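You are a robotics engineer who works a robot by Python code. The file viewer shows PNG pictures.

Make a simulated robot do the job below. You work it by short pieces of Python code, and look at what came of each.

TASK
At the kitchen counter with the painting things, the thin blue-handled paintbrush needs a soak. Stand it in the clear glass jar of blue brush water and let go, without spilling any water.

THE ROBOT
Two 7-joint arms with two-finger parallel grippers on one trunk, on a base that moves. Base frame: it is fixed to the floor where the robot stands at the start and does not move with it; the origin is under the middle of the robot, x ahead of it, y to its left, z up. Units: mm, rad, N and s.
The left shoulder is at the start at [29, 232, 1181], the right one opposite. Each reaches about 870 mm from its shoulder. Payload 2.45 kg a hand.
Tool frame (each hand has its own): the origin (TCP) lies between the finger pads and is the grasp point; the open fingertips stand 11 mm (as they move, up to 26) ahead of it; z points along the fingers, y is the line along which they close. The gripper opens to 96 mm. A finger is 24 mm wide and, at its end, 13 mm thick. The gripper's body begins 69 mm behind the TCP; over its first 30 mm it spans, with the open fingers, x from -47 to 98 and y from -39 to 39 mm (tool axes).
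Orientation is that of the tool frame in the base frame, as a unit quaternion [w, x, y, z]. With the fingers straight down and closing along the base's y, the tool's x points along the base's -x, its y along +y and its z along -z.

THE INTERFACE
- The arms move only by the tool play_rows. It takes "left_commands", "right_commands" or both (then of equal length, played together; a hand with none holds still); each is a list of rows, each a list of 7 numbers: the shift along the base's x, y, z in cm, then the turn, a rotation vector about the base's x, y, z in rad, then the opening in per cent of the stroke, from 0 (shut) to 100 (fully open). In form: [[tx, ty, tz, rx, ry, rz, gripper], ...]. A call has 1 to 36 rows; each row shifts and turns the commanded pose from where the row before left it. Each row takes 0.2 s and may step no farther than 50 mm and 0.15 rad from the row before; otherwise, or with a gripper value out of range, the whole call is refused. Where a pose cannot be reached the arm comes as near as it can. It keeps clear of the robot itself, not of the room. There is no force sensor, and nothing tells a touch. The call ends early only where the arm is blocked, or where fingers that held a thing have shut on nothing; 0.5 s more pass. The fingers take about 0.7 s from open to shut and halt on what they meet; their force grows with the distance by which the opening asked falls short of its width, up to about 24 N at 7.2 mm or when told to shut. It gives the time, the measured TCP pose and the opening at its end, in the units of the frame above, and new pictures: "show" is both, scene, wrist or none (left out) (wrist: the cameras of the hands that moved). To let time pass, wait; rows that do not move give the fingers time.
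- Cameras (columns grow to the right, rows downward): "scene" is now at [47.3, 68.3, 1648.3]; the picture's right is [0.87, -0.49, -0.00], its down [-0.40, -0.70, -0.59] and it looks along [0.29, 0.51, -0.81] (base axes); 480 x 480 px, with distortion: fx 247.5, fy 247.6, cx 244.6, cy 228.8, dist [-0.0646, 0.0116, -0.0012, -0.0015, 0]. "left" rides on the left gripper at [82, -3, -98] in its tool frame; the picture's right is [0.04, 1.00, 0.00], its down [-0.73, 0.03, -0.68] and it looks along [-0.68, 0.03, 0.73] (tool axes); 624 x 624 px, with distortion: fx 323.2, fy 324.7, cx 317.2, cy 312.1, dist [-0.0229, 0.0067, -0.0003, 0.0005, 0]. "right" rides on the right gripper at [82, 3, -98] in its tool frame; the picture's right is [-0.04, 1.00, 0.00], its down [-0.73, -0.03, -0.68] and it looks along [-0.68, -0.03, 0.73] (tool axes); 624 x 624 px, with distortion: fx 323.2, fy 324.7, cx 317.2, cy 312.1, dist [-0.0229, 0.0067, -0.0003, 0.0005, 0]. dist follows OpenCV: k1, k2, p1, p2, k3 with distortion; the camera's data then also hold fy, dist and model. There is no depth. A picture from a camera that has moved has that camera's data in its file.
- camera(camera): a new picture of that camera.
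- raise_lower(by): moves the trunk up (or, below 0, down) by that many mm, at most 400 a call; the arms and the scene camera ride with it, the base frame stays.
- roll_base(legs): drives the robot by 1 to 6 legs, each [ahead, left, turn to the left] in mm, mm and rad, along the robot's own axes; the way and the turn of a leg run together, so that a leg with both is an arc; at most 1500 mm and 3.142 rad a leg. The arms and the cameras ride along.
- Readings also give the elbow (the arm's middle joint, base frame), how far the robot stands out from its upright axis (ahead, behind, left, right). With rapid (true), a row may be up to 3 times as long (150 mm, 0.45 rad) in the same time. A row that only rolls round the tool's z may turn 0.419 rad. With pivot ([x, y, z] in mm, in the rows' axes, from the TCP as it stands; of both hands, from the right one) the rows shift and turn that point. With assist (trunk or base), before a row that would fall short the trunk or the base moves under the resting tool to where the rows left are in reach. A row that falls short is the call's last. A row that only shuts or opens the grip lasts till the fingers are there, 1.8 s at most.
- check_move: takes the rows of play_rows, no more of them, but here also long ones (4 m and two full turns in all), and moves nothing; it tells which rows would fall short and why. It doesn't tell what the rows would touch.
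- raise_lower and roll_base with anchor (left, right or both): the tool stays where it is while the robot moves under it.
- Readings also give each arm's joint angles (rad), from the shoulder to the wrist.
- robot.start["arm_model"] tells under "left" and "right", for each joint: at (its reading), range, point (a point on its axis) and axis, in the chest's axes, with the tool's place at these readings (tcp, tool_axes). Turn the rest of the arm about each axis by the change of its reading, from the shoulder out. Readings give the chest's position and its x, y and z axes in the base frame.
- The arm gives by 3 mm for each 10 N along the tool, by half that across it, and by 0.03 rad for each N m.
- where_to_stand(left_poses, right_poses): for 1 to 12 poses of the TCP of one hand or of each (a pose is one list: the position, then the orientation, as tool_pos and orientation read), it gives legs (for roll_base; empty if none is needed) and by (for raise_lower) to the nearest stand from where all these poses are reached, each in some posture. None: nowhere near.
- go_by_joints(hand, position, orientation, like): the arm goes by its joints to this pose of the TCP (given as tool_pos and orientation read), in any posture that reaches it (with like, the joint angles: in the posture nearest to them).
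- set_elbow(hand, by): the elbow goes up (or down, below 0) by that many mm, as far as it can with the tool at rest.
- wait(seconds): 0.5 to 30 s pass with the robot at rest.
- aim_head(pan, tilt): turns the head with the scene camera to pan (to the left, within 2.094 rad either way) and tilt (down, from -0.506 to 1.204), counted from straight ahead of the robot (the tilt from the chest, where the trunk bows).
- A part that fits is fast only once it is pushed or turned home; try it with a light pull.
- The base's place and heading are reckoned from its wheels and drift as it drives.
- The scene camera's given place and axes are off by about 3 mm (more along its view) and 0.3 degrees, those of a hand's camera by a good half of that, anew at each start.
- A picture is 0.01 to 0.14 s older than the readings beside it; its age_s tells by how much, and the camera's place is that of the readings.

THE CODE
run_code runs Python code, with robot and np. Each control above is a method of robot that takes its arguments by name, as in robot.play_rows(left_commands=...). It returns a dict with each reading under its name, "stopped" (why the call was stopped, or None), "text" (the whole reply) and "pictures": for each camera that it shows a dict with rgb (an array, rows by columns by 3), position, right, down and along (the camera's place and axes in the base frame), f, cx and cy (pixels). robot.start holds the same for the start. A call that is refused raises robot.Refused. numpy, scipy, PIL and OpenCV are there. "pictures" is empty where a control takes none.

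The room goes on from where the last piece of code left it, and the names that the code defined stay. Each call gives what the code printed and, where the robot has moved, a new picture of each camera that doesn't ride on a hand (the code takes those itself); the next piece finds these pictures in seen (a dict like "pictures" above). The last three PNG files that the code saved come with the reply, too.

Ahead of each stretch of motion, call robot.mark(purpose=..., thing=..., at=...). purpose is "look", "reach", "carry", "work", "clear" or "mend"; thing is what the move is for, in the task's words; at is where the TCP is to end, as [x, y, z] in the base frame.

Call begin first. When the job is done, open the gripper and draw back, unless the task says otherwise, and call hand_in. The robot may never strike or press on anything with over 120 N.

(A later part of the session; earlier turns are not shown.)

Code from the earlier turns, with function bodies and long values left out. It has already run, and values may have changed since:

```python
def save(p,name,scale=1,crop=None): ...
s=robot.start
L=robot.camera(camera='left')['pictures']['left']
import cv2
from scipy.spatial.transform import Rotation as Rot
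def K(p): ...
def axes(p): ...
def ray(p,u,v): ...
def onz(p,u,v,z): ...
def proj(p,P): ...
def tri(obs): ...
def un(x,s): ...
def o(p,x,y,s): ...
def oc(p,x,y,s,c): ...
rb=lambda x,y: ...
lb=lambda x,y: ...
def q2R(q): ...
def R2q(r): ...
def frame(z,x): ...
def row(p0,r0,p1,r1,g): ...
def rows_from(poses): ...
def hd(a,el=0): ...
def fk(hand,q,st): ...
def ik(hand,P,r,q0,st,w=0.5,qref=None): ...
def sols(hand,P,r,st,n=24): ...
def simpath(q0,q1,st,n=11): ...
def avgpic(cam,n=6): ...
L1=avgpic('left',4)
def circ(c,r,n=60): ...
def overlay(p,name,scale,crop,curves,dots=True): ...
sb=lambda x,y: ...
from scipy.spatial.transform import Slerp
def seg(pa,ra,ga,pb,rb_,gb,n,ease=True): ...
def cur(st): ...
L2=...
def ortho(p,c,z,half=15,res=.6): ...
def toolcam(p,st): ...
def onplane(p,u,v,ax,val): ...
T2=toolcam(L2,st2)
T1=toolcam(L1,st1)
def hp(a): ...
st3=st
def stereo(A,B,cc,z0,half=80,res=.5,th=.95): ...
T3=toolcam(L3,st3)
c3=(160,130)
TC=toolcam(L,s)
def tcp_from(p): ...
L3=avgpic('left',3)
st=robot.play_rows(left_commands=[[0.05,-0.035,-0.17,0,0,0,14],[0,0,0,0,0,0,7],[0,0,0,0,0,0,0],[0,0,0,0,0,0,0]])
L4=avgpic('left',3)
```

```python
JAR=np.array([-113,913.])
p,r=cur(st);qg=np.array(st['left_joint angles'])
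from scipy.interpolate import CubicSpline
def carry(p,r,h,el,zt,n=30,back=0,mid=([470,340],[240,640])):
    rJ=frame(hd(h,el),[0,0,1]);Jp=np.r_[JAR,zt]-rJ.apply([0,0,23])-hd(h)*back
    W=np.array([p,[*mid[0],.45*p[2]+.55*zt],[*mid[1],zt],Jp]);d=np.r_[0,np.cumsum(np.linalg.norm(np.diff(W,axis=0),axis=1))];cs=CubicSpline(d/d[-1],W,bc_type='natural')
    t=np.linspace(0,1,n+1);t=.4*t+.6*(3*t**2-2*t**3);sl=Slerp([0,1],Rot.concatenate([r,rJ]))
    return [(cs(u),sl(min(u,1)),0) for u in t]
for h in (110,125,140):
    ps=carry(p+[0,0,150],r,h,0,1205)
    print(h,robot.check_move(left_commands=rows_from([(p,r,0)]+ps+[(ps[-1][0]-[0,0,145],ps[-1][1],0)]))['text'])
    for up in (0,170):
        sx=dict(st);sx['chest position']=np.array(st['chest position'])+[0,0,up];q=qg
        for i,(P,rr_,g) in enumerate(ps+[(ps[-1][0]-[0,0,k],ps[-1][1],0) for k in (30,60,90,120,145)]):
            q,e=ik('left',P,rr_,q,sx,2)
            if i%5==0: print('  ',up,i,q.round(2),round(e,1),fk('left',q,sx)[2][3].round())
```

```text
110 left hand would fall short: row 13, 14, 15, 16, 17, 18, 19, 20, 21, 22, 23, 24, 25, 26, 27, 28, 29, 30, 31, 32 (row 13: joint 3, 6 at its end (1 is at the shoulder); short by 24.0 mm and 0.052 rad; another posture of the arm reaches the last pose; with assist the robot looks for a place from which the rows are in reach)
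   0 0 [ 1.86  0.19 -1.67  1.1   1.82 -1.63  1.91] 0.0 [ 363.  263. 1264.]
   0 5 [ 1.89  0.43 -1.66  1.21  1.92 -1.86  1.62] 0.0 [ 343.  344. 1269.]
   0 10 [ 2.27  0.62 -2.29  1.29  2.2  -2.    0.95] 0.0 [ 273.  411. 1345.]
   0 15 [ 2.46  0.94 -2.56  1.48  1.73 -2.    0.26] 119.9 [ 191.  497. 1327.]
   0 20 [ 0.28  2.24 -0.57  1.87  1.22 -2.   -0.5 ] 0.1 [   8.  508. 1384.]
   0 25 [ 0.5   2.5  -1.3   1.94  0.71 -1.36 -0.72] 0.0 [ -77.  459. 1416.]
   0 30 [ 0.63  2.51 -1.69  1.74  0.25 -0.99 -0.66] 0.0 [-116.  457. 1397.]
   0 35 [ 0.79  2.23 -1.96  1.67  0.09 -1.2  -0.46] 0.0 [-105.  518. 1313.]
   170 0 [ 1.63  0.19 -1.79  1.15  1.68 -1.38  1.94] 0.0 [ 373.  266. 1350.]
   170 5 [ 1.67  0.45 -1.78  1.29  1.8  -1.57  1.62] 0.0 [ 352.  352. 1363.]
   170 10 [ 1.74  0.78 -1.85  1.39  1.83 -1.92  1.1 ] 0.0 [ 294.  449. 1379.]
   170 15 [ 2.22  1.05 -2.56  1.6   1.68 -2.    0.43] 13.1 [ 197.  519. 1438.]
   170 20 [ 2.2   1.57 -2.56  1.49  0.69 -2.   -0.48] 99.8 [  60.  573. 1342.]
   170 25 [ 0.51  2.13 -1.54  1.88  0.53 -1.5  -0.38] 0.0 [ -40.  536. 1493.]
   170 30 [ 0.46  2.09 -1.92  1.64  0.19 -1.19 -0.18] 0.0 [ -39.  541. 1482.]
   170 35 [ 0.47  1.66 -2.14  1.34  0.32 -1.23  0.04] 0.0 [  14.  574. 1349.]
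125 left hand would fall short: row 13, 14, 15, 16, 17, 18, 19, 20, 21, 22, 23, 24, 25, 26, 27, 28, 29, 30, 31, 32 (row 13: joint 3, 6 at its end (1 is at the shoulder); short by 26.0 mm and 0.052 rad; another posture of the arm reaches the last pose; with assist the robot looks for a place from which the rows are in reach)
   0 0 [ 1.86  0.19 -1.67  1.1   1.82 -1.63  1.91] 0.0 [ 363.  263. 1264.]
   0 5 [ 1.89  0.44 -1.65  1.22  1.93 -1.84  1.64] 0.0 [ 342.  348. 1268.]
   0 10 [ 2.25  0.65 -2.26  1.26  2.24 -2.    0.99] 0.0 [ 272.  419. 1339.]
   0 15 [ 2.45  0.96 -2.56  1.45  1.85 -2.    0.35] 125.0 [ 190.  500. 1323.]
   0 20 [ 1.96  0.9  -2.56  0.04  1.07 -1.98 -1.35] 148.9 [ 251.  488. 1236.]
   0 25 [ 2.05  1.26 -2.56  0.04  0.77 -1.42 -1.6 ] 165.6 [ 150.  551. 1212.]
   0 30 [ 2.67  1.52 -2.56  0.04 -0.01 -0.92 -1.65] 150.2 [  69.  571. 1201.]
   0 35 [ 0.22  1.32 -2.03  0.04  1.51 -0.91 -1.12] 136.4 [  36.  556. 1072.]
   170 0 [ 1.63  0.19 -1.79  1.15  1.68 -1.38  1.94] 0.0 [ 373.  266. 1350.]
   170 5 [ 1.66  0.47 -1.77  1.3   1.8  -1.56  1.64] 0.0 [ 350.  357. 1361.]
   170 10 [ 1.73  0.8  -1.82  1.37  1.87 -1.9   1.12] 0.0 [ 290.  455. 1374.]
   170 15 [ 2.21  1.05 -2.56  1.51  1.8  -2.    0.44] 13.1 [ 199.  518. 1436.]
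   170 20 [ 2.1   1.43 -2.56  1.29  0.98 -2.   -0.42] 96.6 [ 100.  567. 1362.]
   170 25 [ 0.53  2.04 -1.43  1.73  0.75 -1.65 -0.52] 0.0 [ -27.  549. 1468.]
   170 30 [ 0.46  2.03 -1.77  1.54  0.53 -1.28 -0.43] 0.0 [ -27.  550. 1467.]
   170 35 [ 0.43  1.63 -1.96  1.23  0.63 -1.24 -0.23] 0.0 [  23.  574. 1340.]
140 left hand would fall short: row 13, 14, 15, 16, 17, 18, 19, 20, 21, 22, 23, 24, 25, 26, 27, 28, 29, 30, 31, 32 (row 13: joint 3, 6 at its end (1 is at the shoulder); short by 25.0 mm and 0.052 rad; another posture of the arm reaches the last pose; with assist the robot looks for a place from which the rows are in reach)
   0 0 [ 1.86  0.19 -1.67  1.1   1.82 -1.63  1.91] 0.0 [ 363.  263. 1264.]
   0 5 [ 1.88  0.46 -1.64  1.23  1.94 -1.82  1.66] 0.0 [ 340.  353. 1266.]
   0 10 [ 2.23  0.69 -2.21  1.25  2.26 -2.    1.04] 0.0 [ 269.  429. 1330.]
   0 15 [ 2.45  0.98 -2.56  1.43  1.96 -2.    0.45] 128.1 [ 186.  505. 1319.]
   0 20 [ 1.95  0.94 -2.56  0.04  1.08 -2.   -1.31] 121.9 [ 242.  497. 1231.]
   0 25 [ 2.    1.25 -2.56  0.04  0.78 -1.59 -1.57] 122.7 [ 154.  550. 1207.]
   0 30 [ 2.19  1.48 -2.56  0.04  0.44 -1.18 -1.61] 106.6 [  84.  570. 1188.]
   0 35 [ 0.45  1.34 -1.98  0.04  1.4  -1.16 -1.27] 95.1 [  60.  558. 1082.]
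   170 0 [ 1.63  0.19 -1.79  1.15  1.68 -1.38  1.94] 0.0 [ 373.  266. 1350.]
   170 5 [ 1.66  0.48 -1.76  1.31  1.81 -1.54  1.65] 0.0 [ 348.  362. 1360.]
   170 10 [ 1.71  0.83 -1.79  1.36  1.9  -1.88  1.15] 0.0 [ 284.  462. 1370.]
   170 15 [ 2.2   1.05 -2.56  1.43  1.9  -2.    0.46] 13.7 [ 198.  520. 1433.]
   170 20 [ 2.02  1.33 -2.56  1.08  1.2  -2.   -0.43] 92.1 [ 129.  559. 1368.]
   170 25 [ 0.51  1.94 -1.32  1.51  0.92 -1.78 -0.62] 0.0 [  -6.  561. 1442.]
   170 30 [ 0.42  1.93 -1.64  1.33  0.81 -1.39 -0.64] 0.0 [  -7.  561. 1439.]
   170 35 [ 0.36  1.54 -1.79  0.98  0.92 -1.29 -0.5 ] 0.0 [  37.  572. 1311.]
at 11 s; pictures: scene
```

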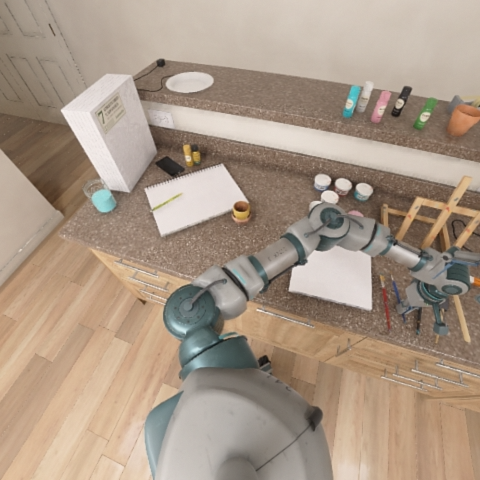

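```python
def sm(u,a,b_):
    x=np.clip((u-a)/(b_-a),0,1);return .5*x+.5*(3*x*x-2*x**3)
def carry2(p,r,h,el,zt,n=32,back=0,yawend=.8,pitch0=.35,mid=([470,300],[240,620])):
    rJ=frame(hd(h,el),[0,0,1]);Jp=np.r_[JAR,zt]-rJ.apply([0,0,23])-hd(h)*back
    W=np.array([p,[*mid[0],.3*p[2]+.7*zt],[*mid[1],zt],Jp]);d=np.r_[0,np.cumsum(np.linalg.norm(np.diff(W,axis=0),axis=1))];cs=CubicSpline(d/d[-1],W,bc_type='natural')
    t=np.linspace(0,1,n+1);t=.5*t+.5*(3*t**2-2*t**3)
    x=r.apply([1,0,0]);h0=np.degrees(np.arctan2(x[1],x[0]))%360;out=[]
    for u in t:
        hh=h0+(h-h0)*sm(u,0,yawend);e=-90+(el+90)*sm(u,pitch0,1)
        out.append((cs(u),frame(hd(hh,e),hd(hh,e+90)),0))
    return out
for h in (105,125):
  for ye,pi0 in ((.8,.35),(.5,.3),(.6,.5)):
    ps=carry2(p+[0,0,80],r,h,-5,1205,yawend=ye,pitch0=pi0)
    print(h,ye,pi0,robot.check_move(left_commands=rows_from([(p,r,0)]+ps+[(ps[-1][0]-[0,0,145],ps[-1][1],0)]))['text'])
def simpath(q0,q1,st,n=11):
    pa=fk('left',q0,st)[0];pb=fk('left',q1,st)[0];d=(pb-pa)/np.linalg.norm(pb-pa)
    for t in np.linspace(0,1,n):
        p,Rm,pts=fk('left',q0+(q1-q0)*t,st)
        print('  ',p.round(),'z',Rm[:,2].round(2),'tip',(p+Rm@[-142,0,23]).round(),'elbow',pts[3].round(),'cam',(p+Rm@[82,0,-98]).round(),'dev',np.linalg.norm(np.cross(p-pa,d)).round())
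qa,e=ik('left',np.array([540,120,1110]),r,qg,st);print(qa,e)
rJ=frame(hd(120,-5),[0,0,1]);Jp=np.r_[JAR,1205]-rJ.apply([0,0,23])
S=sols('left',Jp,rJ,st)
qb,e=ik('left',Jp,rJ,np.array([.3,2.3,-1.7,1.6,.5,-1.1,-.5]),st);print(qb,e);simpath(qa,qb,st)
```

```text
105 0.8 0.35 left hand would fall short: row 17, 18, 19, 20, 21, 22, 23, 24, 25, 26, 27, 28, 29, 30, 31, 32, 33, 34 (row 17: joint 1, 3, 6 at its end (1 is at the shoulder); short by 31.0 mm and 0.122 rad; another posture of the arm reaches the last pose; with assist the robot looks for a place from which the rows are in reach)
105 0.5 0.3 left hand would fall short: row 17, 18, 19, 20, 21, 22, 23, 24, 25, 26, 27, 28, 29, 30, 31, 32, 33, 34 (row 17: joint 1, 3, 6 at its end (1 is at the shoulder); short by 32.0 mm and 0.087 rad; another posture of the arm reaches the last pose; with assist the robot looks for a place from which the rows are in reach)
105 0.6 0.5 left hand would fall short: row 17, 18, 19, 20, 21, 22, 23, 24, 25, 26, 27, 28, 29, 30, 31, 32, 33, 34 (row 17: joint 1, 6 at its end (1 is at the shoulder); short by 24.0 mm and 0.07 rad; another posture of the arm reaches the last pose; with assist the robot looks for a place from which the rows are in reach)
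125 0.8 0.35 left hand would fall short: row 17, 18, 19, 20, 21, 22, 23, 24, 25, 26, 27, 28, 29, 30, 31, 32, 33, 34 (row 17: joint 3, 6 at its end (1 is at the shoulder); short by 32.0 mm and 0.105 rad; another posture of the arm reaches the last pose; with assist the robot looks for a place from which the rows are in reach)
125 0.5 0.3 left hand would fall short: row 17, 18, 19, 20, 21, 22, 23, 24, 25, 26, 27, 28, 29, 30, 31, 32, 33, 34 (row 17: joint 3, 6 at its end (1 is at the shoulder); short by 33.0 mm and 0.087 rad; another posture of the arm reaches the last pose; with assist the robot looks for a place from which the rows are in reach)
125 0.6 0.5 left hand would fall short: row 17, 18, 19, 20, 21, 22, 23, 24, 25, 26, 27, 28, 29, 30, 31, 32, 33, 34 (row 17: joint 1, 6 at its end (1 is at the shoulder); short by 24.0 mm and 0.07 rad; another posture of the arm reaches the last pose; with assist the robot looks for a place from which the rows are in reach)
[ 1.931  0.474 -1.664  1.423  1.85  -1.663  1.941] 0.0005523371283573061
[ 2.305  0.771  1.426  1.672 -2.852  0.407 -2.403] margin 0.01 elbow [ 201.  490. 1330.]
[ 1.094  2.459 -1.508  1.672 -2.763  1.25   1.856] margin 0.1 elbow [-184.  469. 1307.]
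[-0.633  0.81   1.709  1.672 -0.301 -1.297 -2.423] margin 0.52 elbow [-108.  499. 1018.]
[ 0.622  2.47  -1.574  1.672  0.558 -1.069 -0.901] margin 0.1 elbow [-107.  466. 1392.]
[ 0.969  0.874  1.524  1.672  2.474  0.721 -0.419] margin 0.39 elbow [ 188.  513. 1066.]
[ 0.218  2.46  -1.631  1.672  0.651 -0.875 -0.564] margin 0.11 elbow [ -15.  469. 1426.]
[ 2.715  2.313 -1.444  1.672  2.758  1.246  0.568] margin 0.1 elbow [-69. 504. 998.]
[ 2.242  0.777  1.425  1.672  0.217 -0.395  0.861] margin 0.72 elbow [ 208.  492. 1318.]
[ 0.293  2.463 -1.621  1.672  0.639 -0.912 -0.628] 0.0005567507333892649
   [ 540.  120. 1110.] z [-0.01 -0.   -1.  ] tip [ 618.  239. 1086.] elbow [ 334.  359. 1279.] cam [ 496.   52. 1208.] dev 0.0
   [ 557.  215. 1027.] z [-0.02 -0.03 -1.  ] tip [643. 326. 999.] elbow [ 314.  420. 1224.] cam [ 509.  153. 1128.] dev 115.0
   [541. 319. 942.] z [-0.05 -0.01 -1.  ] tip [636. 423. 914.] elbow [ 274.  473. 1178.] cam [ 491.  259. 1043.] dev 222.0
   [491. 426. 865.] z [-0.09  0.06 -0.99] tip [594. 523. 839.] elbow [ 218.  517. 1147.] cam [438. 366. 964.] dev 312.0
   [409. 534. 810.] z [-0.15  0.17 -0.97] tip [522. 618. 783.] elbow [ 152.  549. 1138.] cam [356. 471. 908.] dev 375.0
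   [304. 635. 786.] z [-0.24  0.29 -0.93] tip [425. 704. 752.] elbow [  86.  568. 1150.] cam [254. 570. 884.] dev 403.0
   [189. 725. 801.] z [-0.34  0.43 -0.84] tip [313. 776. 751.] elbow [  26.  574. 1183.] cam [146. 658. 901.] dev 391.0
   [ 77. 798. 857.] z [-0.43  0.57 -0.7 ] tip [194. 832. 781.] elbow [ -20.  567. 1234.] cam [ 46. 730. 961.] dev 339.0
   [-16. 853. 950.] z [-0.5   0.69 -0.52] tip [ 78. 872. 843.] elbow [ -46.  546. 1296.] cam [ -27.  783. 1057.] dev 250.0
   [ -78.  885. 1071.] z [-0.53  0.79 -0.31] tip [-27. 895. 937.] elbow [ -50.  513. 1362.] cam [ -63.  811. 1175.] dev 134.0
   [-102.  893. 1207.] z [-0.5   0.86 -0.09] tip [-107.  902. 1064.] elbow [ -33.  468. 1423.] cam [ -56.  815. 1297.] dev 0.0
at 11 s; pictures: scene
```

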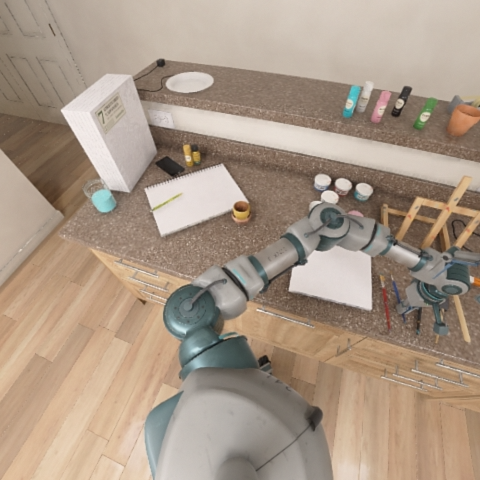

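```python
def test(ps,up):
    ps2=[(P-[0,0,up],rr_,g) for P,rr_,g in ps]
    return robot.check_move(left_commands=rows_from(ps2+[(ps2[-1][0]-[0,0,145],ps2[-1][1],0)]))['text'][-230:]
def mysim(ps,up,every=4):
    sx=dict(st);sx['chest position']=np.array(st['chest position'])+[0,0,up];q=np.array(st['left_joint angles'])
    for i,(P,rr_,g) in enumerate(ps+[(ps[-1][0]-[0,0,k],ps[-1][1],0) for k in (40,80,120,145)]):
        q,e=ik('left',P,rr_,q,sx,2)
        if i%every==0: print('  ',i,q.round(2),round(e,1),'elbow',fk('left',q,sx)[2][3].round(),'tcp',P.round(),'tip',(P+rr_.apply([-142,0,23])).round())
up=190
for h in (115,115+360):
  for ye,pi0 in ((1,0),(.8,.35),(.5,.0),(.5,.3),(.6,.5)):
    ps=carry2(p+[0,0,up],r,h,-5,1205,yawend=ye,pitch0=pi0)
    print(h,ye,pi0,test(ps,up))
sx=dict(st);sx['chest position']=np.array(st['chest position'])+[0,0,up]
rJ=frame(hd(120,-5),[0,0,1]);Jp=np.r_[JAR,1215]-rJ.apply([0,0,23])-hd(120)*90
for qs in ([.5,.8,1.6,1.67,2.2,.7,.3],[0,.6,1.5,1.67,2.2,.9,.8]):
    qb,e=ik('left',Jp,rJ,np.array(qs),sx);print(qb,e);simpath(qg,qb,sx)
```

```text
115 1 0  29, 30, 31, 32, 33 (row 17: joint 3, 6 at its end (1 is at the shoulder); short by 42.0 mm and 0.122 rad; another posture of the arm reaches the last pose; with assist the robot looks for a place from which the rows are in reach)
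115 0.8 0.35 every row is in reach
115 0.5 0.0  29, 30, 31, 32, 33 (row 17: joint 3, 6 at its end (1 is at the shoulder); short by 36.0 mm and 0.052 rad; another posture of the arm reaches the last pose; with assist the robot looks for a place from which the rows are in reach)
115 0.5 0.3 every row is in reach
115 0.6 0.5 every row is in reach
475 1 0  29, 30, 31, 32, 33 (row 24: joint 5, 7 at its end (1 is at the shoulder); short by 28.0 mm and 0.105 rad; another posture of the arm reaches the last pose; with assist the robot looks for a place from which the rows are in reach)
475 0.8 0.35 , 29, 30, 31, 32, 33 (row 11: joint 3, 7 at its end (1 is at the shoulder); short by 26.0 mm and 0.14 rad; another posture of the arm reaches the last pose; with assist the robot looks for a place from which the rows are in reach)
475 0.5 0.0 , 29, 30, 31, 32, 33 (row 8: joint 3, 7 at its end (1 is at the shoulder); short by 37.0 mm and 0.314 rad; another posture of the arm reaches the last pose; with assist the robot looks for a place from which the rows are in reach)
475 0.5 0.3 , 29, 30, 31, 32, 33 (row 8: joint 3, 7 at its end (1 is at the shoulder); short by 34.0 mm and 0.297 rad; another posture of the arm reaches the last pose; with assist the robot looks for a place from which the rows are in reach)
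475 0.6 0.5 , 29, 30, 31, 32, 33 (row 9: joint 3, 7 at its end (1 is at the shoulder); short by 32.0 mm and 0.244 rad; another posture of the arm reaches the last pose; with assist the robot looks for a place from which the rows are in reach)
[0.372 0.342 1.656 1.915 2.436 0.719 0.217] 0.0010008148408298398
   [ 575.   28. 1129.] z [-0.  0. -1.] tip [ 652.  147. 1105.] elbow [ 372.  268. 1383.] cam [ 530.  -40. 1227.] dev 0.0
   [ 557.  -90. 1198.] z [-0.01 -0.53 -0.85] tip [ 655.  -16. 1123.] elbow [ 371.  273. 1349.] cam [ 501.  -89. 1313.] dev 117.0
   [ 561. -138. 1323.] z [ 0.03 -0.89 -0.45] tip [ 671. -115. 1234.] elbow [ 366.  281. 1315.] cam [ 494.  -76. 1413.] dev 234.0
   [ 587.  -94. 1461.] z [ 0.16 -0.99  0.05] tip [ 711. -102. 1387.] elbow [ 356.  292. 1281.] cam [ 503.   -6. 1499.] dev 346.0
   [ 621.   38. 1567.] z [ 0.34 -0.79  0.51] tip [ 755.   33. 1515.] elbow [ 342.  306. 1246.] cam [ 515.  109. 1554.] dev 440.0
   [ 633.  233. 1611.] z [ 0.49 -0.38  0.79] tip [ 769.  256. 1568.] elbow [ 321.  320. 1211.] cam [ 514.  252. 1570.] dev 501.0
   [ 597.  450. 1587.] z [0.53 0.13 0.84] tip [ 716.  508. 1531.] elbow [ 294.  335. 1177.] cam [ 484.  405. 1548.] dev 513.0
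   [ 498.  644. 1507.] z [0.41 0.58 0.7 ] tip [ 583.  724. 1424.] elbow [ 260.  349. 1145.] cam [ 414.  549. 1496.] dev 464.0
   [ 339.  780. 1401.] z [0.15 0.88 0.45] tip [ 384.  856. 1288.] elbow [ 221.  360. 1117.] cam [ 301.  662. 1429.] dev 354.0
   [ 144.  838. 1298.] z [-0.18  0.97  0.17] tip [ 154.  886. 1163.] elbow [ 176.  369. 1093.] cam [ 153.  727. 1362.] dev 193.0
   [ -57.  815. 1217.] z [-0.5   0.86 -0.09] tip [ -62.  824. 1074.] elbow [ 128.  374. 1075.] cam [ -11.  737. 1307.] dev 0.0
[-0.052  0.343  1.483  1.915  2.427  1.003  0.645] 0.0008207314627556716
   [ 575.   28. 1129.] z [-0.  0. -1.] tip [ 652.  147. 1105.] elbow [ 372.  268. 1383.] cam [ 530.  -40. 1227.] dev 0.0
   [ 551.  -92. 1171.] z [-0.04 -0.53 -0.85] tip [ 642.  -14. 1091.] elbow [ 370.  273. 1334.] cam [ 502.  -92. 1289.] dev 106.0
   [ 558. -144. 1270.] z [ 0.02 -0.89 -0.45] tip [ 653. -115. 1165.] elbow [ 360.  281. 1286.] cam [ 502.  -84. 1368.] dev 194.0
   [ 600. -104. 1379.] z [ 0.2  -0.98  0.04] tip [ 701. -111. 1277.] elbow [ 342.  291. 1239.] cam [ 525.  -17. 1435.] dev 267.0
   [ 655.   24. 1453.] z [ 0.47 -0.76  0.44] tip [ 764.    8. 1361.] elbow [ 316.  304. 1195.] cam [ 551.   98. 1468.] dev 333.0
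   [ 684.  216. 1466.] z [ 0.69 -0.33  0.64] tip [ 798.  214. 1378.] elbow [ 281.  318. 1153.] cam [ 560.  244. 1462.] dev 386.0
   [ 654.  430. 1420.] z [0.76 0.19 0.62] tip [ 757.  453. 1323.] elbow [ 237.  332. 1117.] cam [ 529.  400. 1424.] dev 412.0
   [ 546.  624. 1343.] z [0.62 0.65 0.45] tip [ 622.  665. 1228.] elbow [ 186.  346. 1088.] cam [ 449.  545. 1371.] dev 390.0
   [ 370.  762. 1267.] z [0.29 0.93 0.23] tip [ 411.  806. 1137.] elbow [ 128.  358. 1068.] cam [ 321.  658. 1323.] dev 309.0
   [ 156.  826. 1222.] z [-0.12  0.99  0.04] tip [ 167.  856. 1081.] elbow [  66.  368. 1058.] cam [ 160.  724. 1299.] dev 173.0
   [ -57.  815. 1217.] z [-0.5   0.86 -0.09] tip [ -62.  824. 1074.] elbow [   3.  374. 1061.] cam [ -11.  737. 1307.] dev 0.0
at 11 s; pictures: scene
```

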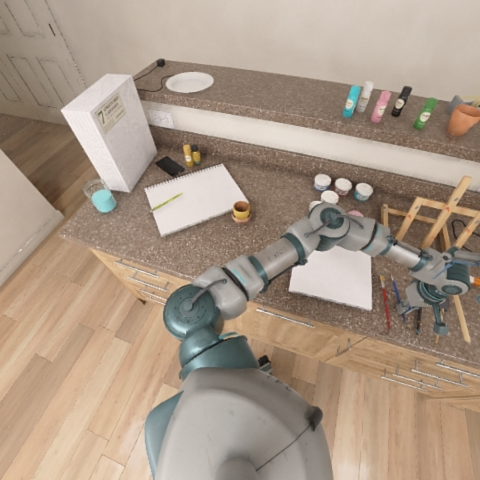

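```python
robot.mark(purpose='carry',thing='thin blue-handled paintbrush',at=[-103.,892.,1062.])
st=robot.raise_lower(by=190);print(st['text']);st5=st
L5=avgpic('left',3);sc5=avgpic('scene');save(L5,'a.png',3,(160,130,480,450))
uv=proj(sc5,[-113,913,970])[0].round().astype(int);cr=(uv[0]-30,uv[1]-30,uv[0]+30,uv[1]+30)
overlay(sc5,'b.png',16,cr,[circ([-113,913,909],38),circ([-113,913,1024],36)]);save(sc5,'c.png',4,(40,60,280,300))
```

```text
time: 13.3
left_tool_pos: [576.7, 29.4, 1122.3]
left_orientation: [-0.001, -0.474, 0.88, -0.001]
left_opening: 5.9
left_joint angles: [1.265, 0.145, -1.134, 1.143, 1.122, -1.773, 1.873]
left_elbow: [349.8, 255.8, 1281.6]
right_tool_pos: [384.0, 5.9, 1512.2]
right_orientation: [-0.001, -0.001, 1.0, 0.001]
right_opening: 96.2
right_joint angles: [2.175, 0.18, -1.311, 1.353, -1.016, 2.007, -1.763]
right_elbow: [296.9, -264.2, 1571.8]
trunk travel left (down, up): [-539.0, 28.0]
robot x, y, heading: [-2.0, 0.8, -0.001]
stands out: [630.0, 293.0, 335.0, 338.0]
chest position: [6.3, -0.0, 1370.2]
chest axes: [[1.0, 0.0, -0.005], [0.0, 1.0, -0.0002], [0.005, 0.0002, 1.0]]
head pan, tilt: [1.054, 0.937]
at 13 s; pictures: scene, a.png, b.png, c.png
```

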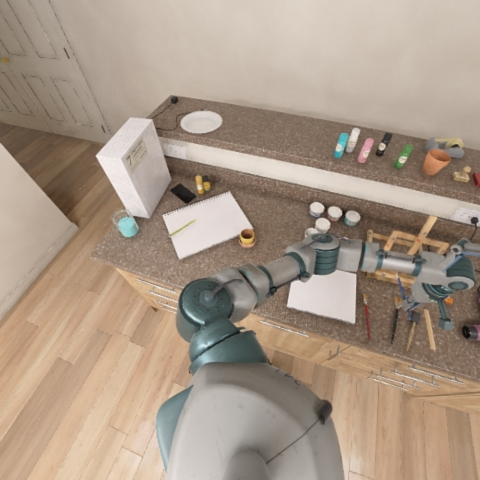

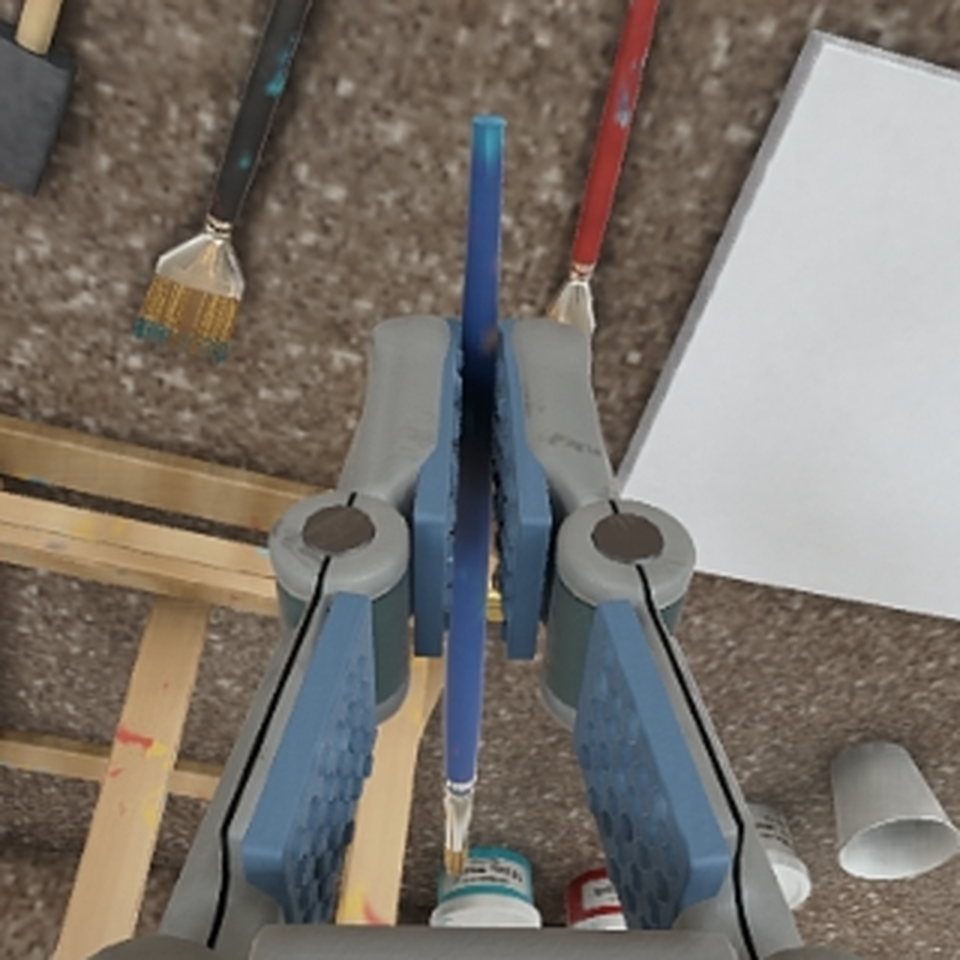

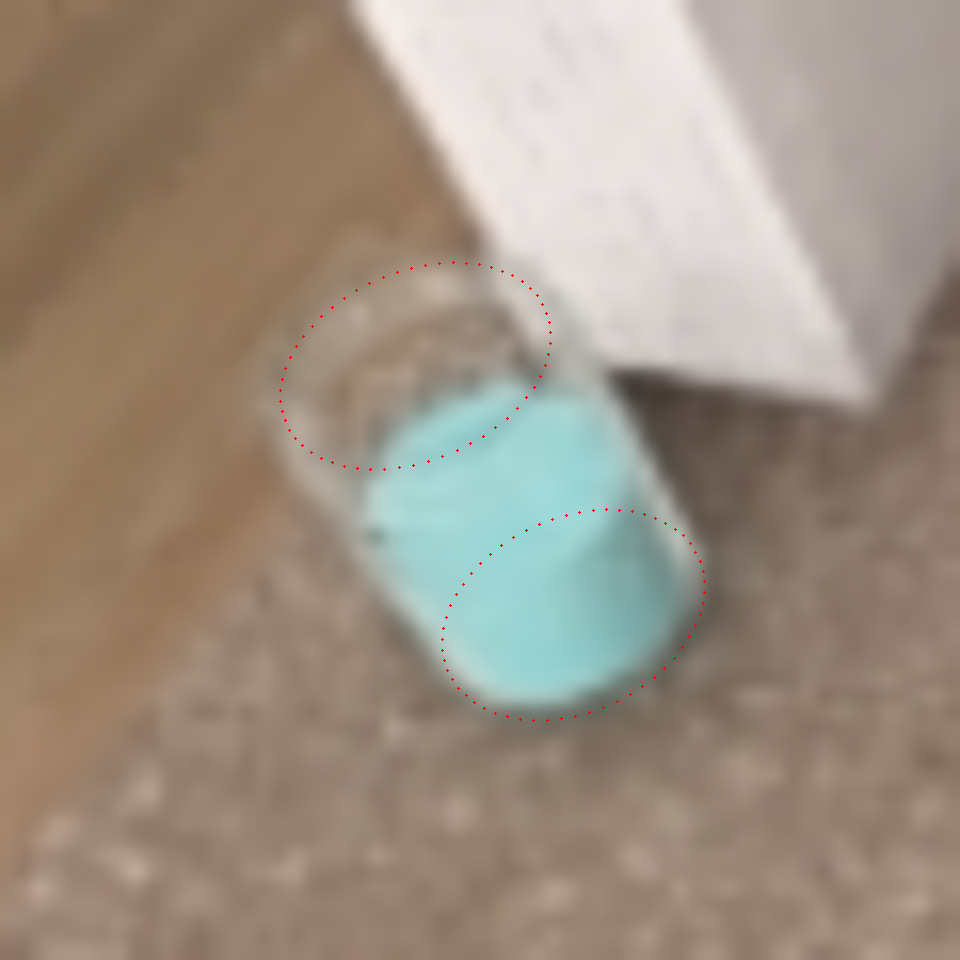

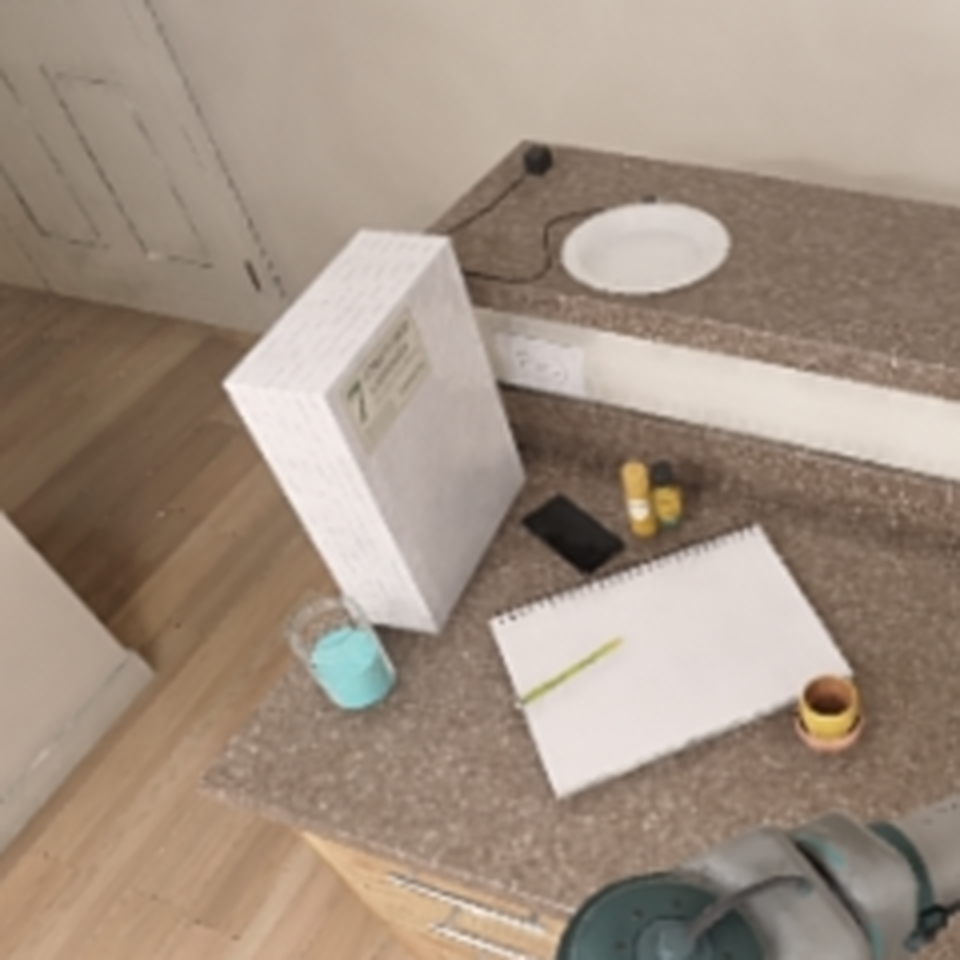

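```python
p,r=cur(st)
def segd(P,a,b_):
    a=np.array(a,float);d=np.array(b_,float)-a;t=np.clip((P-a)@d/(d@d),0,1);return np.linalg.norm(P-a-t[:,None]*d,axis=1).min()
body=np.array([[-142,0,23],[-70,0,23],[38,0,23],[0,16,26],[0,-16,26],[0,30,-10],[0,-30,-10]]+[[x,y,z] for x in(-47,98) for y in(-45,45) for z in(-69,-150)],float)
def clear(ps):
    P=np.vstack([a+rr_.apply(body) for a,rr_,g in ps])
    box=min(segd(P[:,:2],[-14,947],[-110,1025]),segd(P[:,:2],[-14,947],[170,1151]))
    eas=min(segd(P,[690,185,930],[763,250,1110]),segd(P,[763,250,1110],[880,110,1110]),segd(P,[750,110,930],[840,195,1210]))
    return round(box),round(eas),round(P[:,2].min())
for h in (115,125):
  for ye,pi0 in ((.8,.35),(.7,.4),(.6,.5)):
    ps=carry2(p,r,h,-5,1205,n=34,yawend=ye,pitch0=pi0,mid=([440,290],[190,590]));rows=np.array(rows_from(ps))
    print(h,ye,pi0,test(ps,0),clear(ps),np.linalg.norm(rows[:,:3],axis=1).max(),np.linalg.norm(rows[:,3:6],axis=1).max())
ps=carry2(p,r,115,-5,1205,n=34,yawend=.7,pitch0=.4,mid=([440,290],[190,590]));mysim(ps,0,2)
```

```text
115 0.8 0.35 every row is in reach (73, 121, 1063) 4.114510029241602 0.14639835522481665
115 0.7 0.4 every row is in reach (73, 121, 1063) 4.114510029241602 0.1489914299097102
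115 0.6 0.5 every row is in reach (73, 120, 1063) 4.114510029241602 0.15418913041133658
125 0.8 0.35 every row is in reach (69, 121, 1063) 4.110986708410209 0.1393693194322016
125 0.7 0.4 every row is in reach (69, 121, 1063) 4.110986708410209 0.1411401139381766
125 0.6 0.5 every row is in reach (69, 120, 1063) 4.110986708410209 0.14151087338231919
   0 [ 1.26  0.14 -1.14  1.13  1.12 -1.77  1.86] 0.0 elbow [ 354.  251. 1280.] tcp [ 577.   29. 1122.] tip [ 655.  148. 1099.]
   2 [ 1.24  0.26 -1.12  1.29  1.15 -1.81  1.84] 0.0 elbow [ 348.  291. 1275.] tcp [ 561.   63. 1131.] tip [ 646.  177. 1108.]
   4 [ 1.22  0.4  -1.1   1.46  1.2  -1.85  1.77] 0.0 elbow [ 335.  337. 1272.] tcp [ 540.  106. 1141.] tip [ 636.  212. 1118.]
   6 [ 1.2   0.55 -1.07  1.63  1.26 -1.87  1.64] 0.0 elbow [ 313.  387. 1275.] tcp [ 515.  157. 1153.] tip [ 624.  248. 1130.]
   8 [ 1.18  0.73 -1.03  1.78  1.33 -1.88  1.45] 0.0 elbow [ 281.  439. 1282.] tcp [ 486.  213. 1165.] tip [ 609.  283. 1142.]
   10 [ 1.15  0.93 -0.98  1.91  1.41 -1.87  1.18] 0.0 elbow [ 235.  489. 1295.] tcp [ 451.  273. 1177.] tip [ 587.  314. 1154.]
   12 [ 1.1   1.16 -0.93  2.03  1.49 -1.83  0.84] 0.0 elbow [ 173.  534. 1316.] tcp [ 409.  335. 1187.] tip [ 551.  341. 1164.]
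   14 [ 1.05  1.42 -0.91  2.11  1.58 -1.73  0.43] 0.0 elbow [  96.  565. 1352.] tcp [ 362.  398. 1195.] tip [ 500.  366. 1172.]
   16 [ 1.02  1.63 -0.94  2.11  1.64 -1.73  0.  ] 0.0 elbow [  35.  573. 1386.] tcp [ 310.  460. 1200.] tip [ 432.  394. 1162.]
   18 [ 0.99  1.8  -0.98  2.13  1.59 -1.77 -0.38] 0.0 elbow [ -11.  569. 1415.] tcp [ 255.  521. 1203.] tip [ 352.  433. 1143.]
   20 [ 0.94  1.97 -1.06  2.18  1.42 -1.73 -0.68] 0.0 elbow [ -55.  556. 1449.] tcp [ 199.  580. 1205.] tip [ 267.  486. 1120.]
   22 [ 0.88  2.13 -1.19  2.24  1.18 -1.61 -0.86] 0.0 elbow [ -93.  534. 1483.] tcp [ 144.  638. 1206.] tip [ 187.  552. 1099.]
   24 [ 0.82  2.23 -1.35  2.22  0.93 -1.51 -0.86] 0.0 elbow [-109.  518. 1505.] tcp [  92.  692. 1207.] tip [ 122.  628. 1082.]
   26 [ 0.77  2.26 -1.5   2.15  0.7  -1.44 -0.8 ] 0.0 elbow [-111.  513. 1514.] tcp [  42.  743. 1207.] tip [  62.  701. 1071.]
   28 [ 0.74  2.25 -1.64  2.03  0.51 -1.38 -0.72] 0.0 elbow [-108.  515. 1513.] tcp [  -3.  790. 1207.] tip [   8.  767. 1065.]
   30 [ 0.74  2.22 -1.77  1.89  0.38 -1.32 -0.63] 0.0 elbow [-104.  521. 1504.] tcp [ -43.  830. 1207.] tip [ -39.  823. 1063.]
   32 [ 0.75  2.18 -1.87  1.75  0.29 -1.26 -0.57] 0.0 elbow [-100.  528. 1492.] tcp [ -77.  865. 1207.] tip [ -78.  868. 1063.]
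   34 [ 0.77  2.14 -1.96  1.62  0.25 -1.19 -0.51] 0.0 elbow [ -97.  534. 1480.] tcp [-103.  892. 1207.] tip [-108.  902. 1064.]
   36 [ 0.83  1.92 -2.17  1.48  0.26 -1.21 -0.33] 0.0 elbow [ -59.  560. 1425.] tcp [-103.  892. 1127.] tip [-108.  902.  984.]
   38 [ 0.81  1.68 -2.38  1.31  0.39 -1.17 -0.12] 0.0 elbow [  -5.  573. 1369.] tcp [-103.  892. 1062.] tip [-108.  902.  919.]
at 13 s; pictures: scene
```

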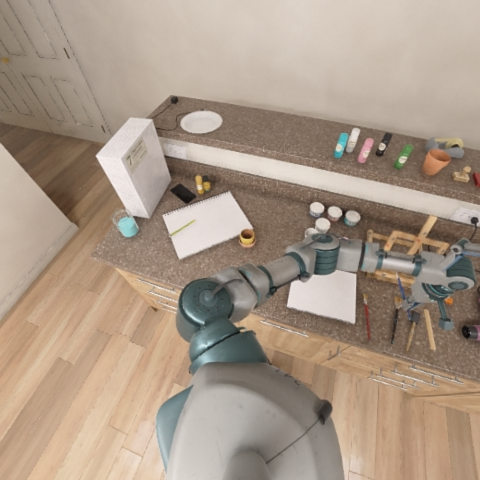

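```python
ps=carry2(p,r,120,-5,1205,n=34,yawend=.8,pitch0=.35,mid=([440,290],[190,590]))
t_=test(ps,0);print(t_)
if 'every row' in t_:
    st=robot.play_rows(left_commands=rows_from(ps));print(st['text']);st6=st
    L6=avgpic('left',3);sc6=avgpic('scene');save(L6,'a.png',1.5);save(L6,'b.png',6,(230,320,390,480));save(sc6,'c.png',6,(50,130,210,290))
```

```text
every row is in reach
time: 15.8
left_tool_pos: [448.8, 281.4, 1179.4]
left_orientation: [0.001, -0.204, 0.979, -0.003]
left_opening: 0.1
left_joint angles: [1.302, 0.986, -1.178, 1.93, 1.485, -1.773, 1.316]
left_elbow: [224.8, 501.6, 1327.0]
right_tool_pos: [382.0, 7.2, 1514.4]
right_orientation: [-0.001, -0.001, 1.0, 0.0]
right_opening: 96.2
right_joint angles: [2.175, 0.183, -1.311, 1.351, -1.018, 2.009, -1.768]
right_elbow: [298.0, -265.5, 1571.8]
left joints allow a turn about the tool's z of: [4.189, -1.745]
trunk travel left (down, up): [-539.0, 28.0]
robot x, y, heading: [-2.0, 0.8, -0.001]
stands out: [500.0, 294.0, 583.0, 335.0]
chest position: [3.8, 4.2, 1370.0]
chest axes: [[1.0, -0.0002, -0.0033], [0.0002, 1.0, -0.0029], [0.0033, 0.0029, 1.0]]
head pan, tilt: [1.054, 0.937]
stopped in row 11 (left hand): the held thing left the tool; the commanded pose is now the measured one
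at 16 s; pictures: scene, a.png, b.png, c.png
```

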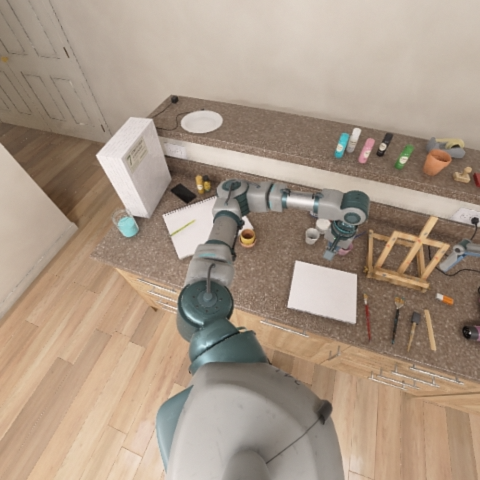

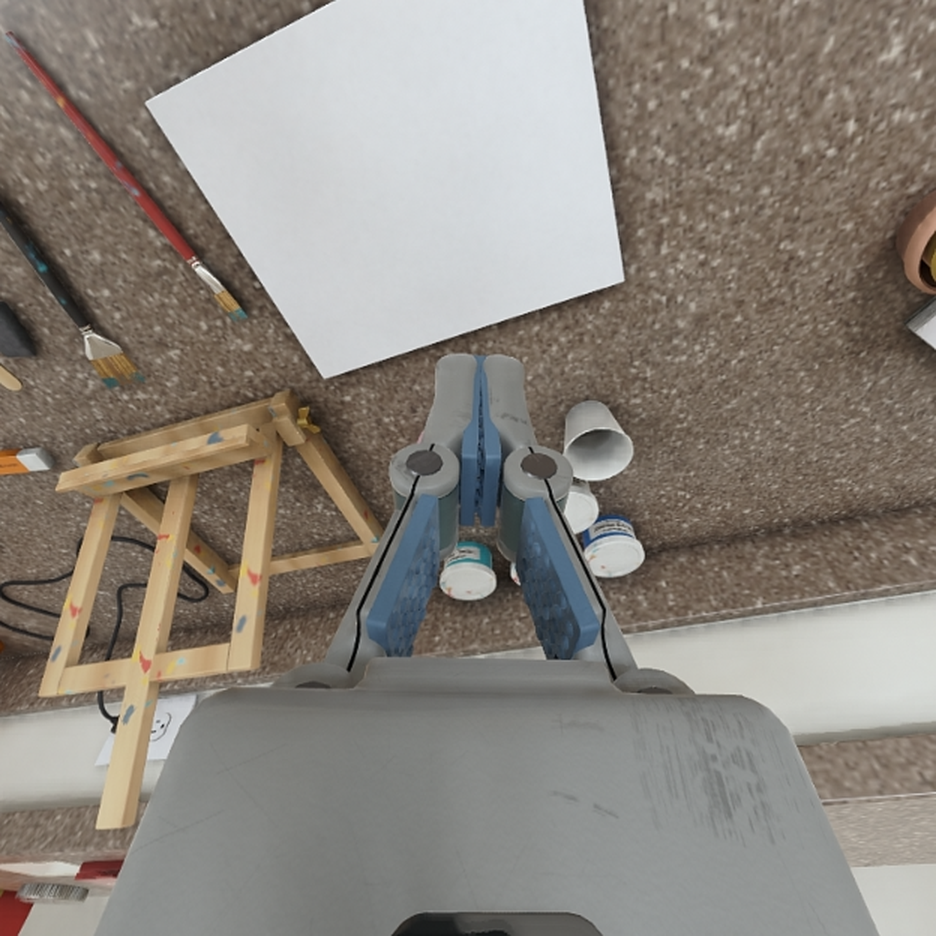

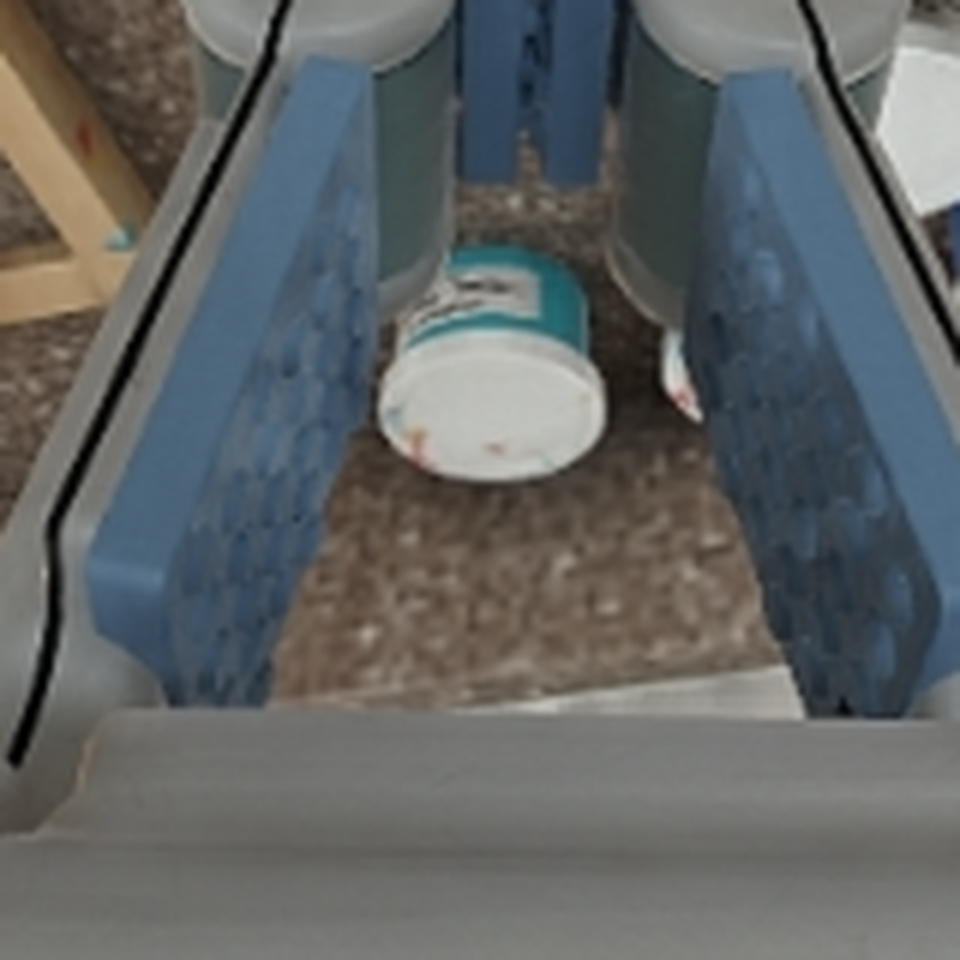

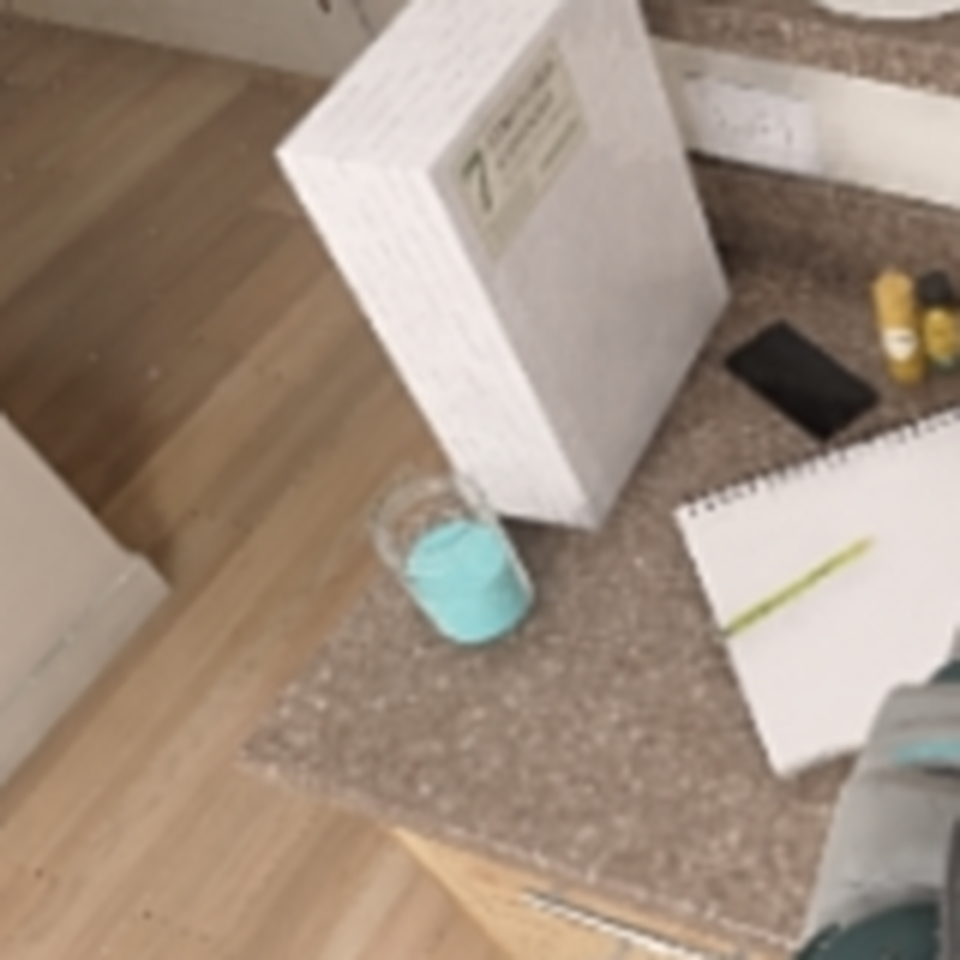

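```python
sc6=avgpic('scene');L6=avgpic('left',3);R6=avgpic('right',4)
save(sc6,'a.png',4,(200,200,480,480));save(R6,'b.png',1.8);save(sc6,'c.png',2.4)
```

```text
at 16 s; pictures: a.png, b.png, c.png
```

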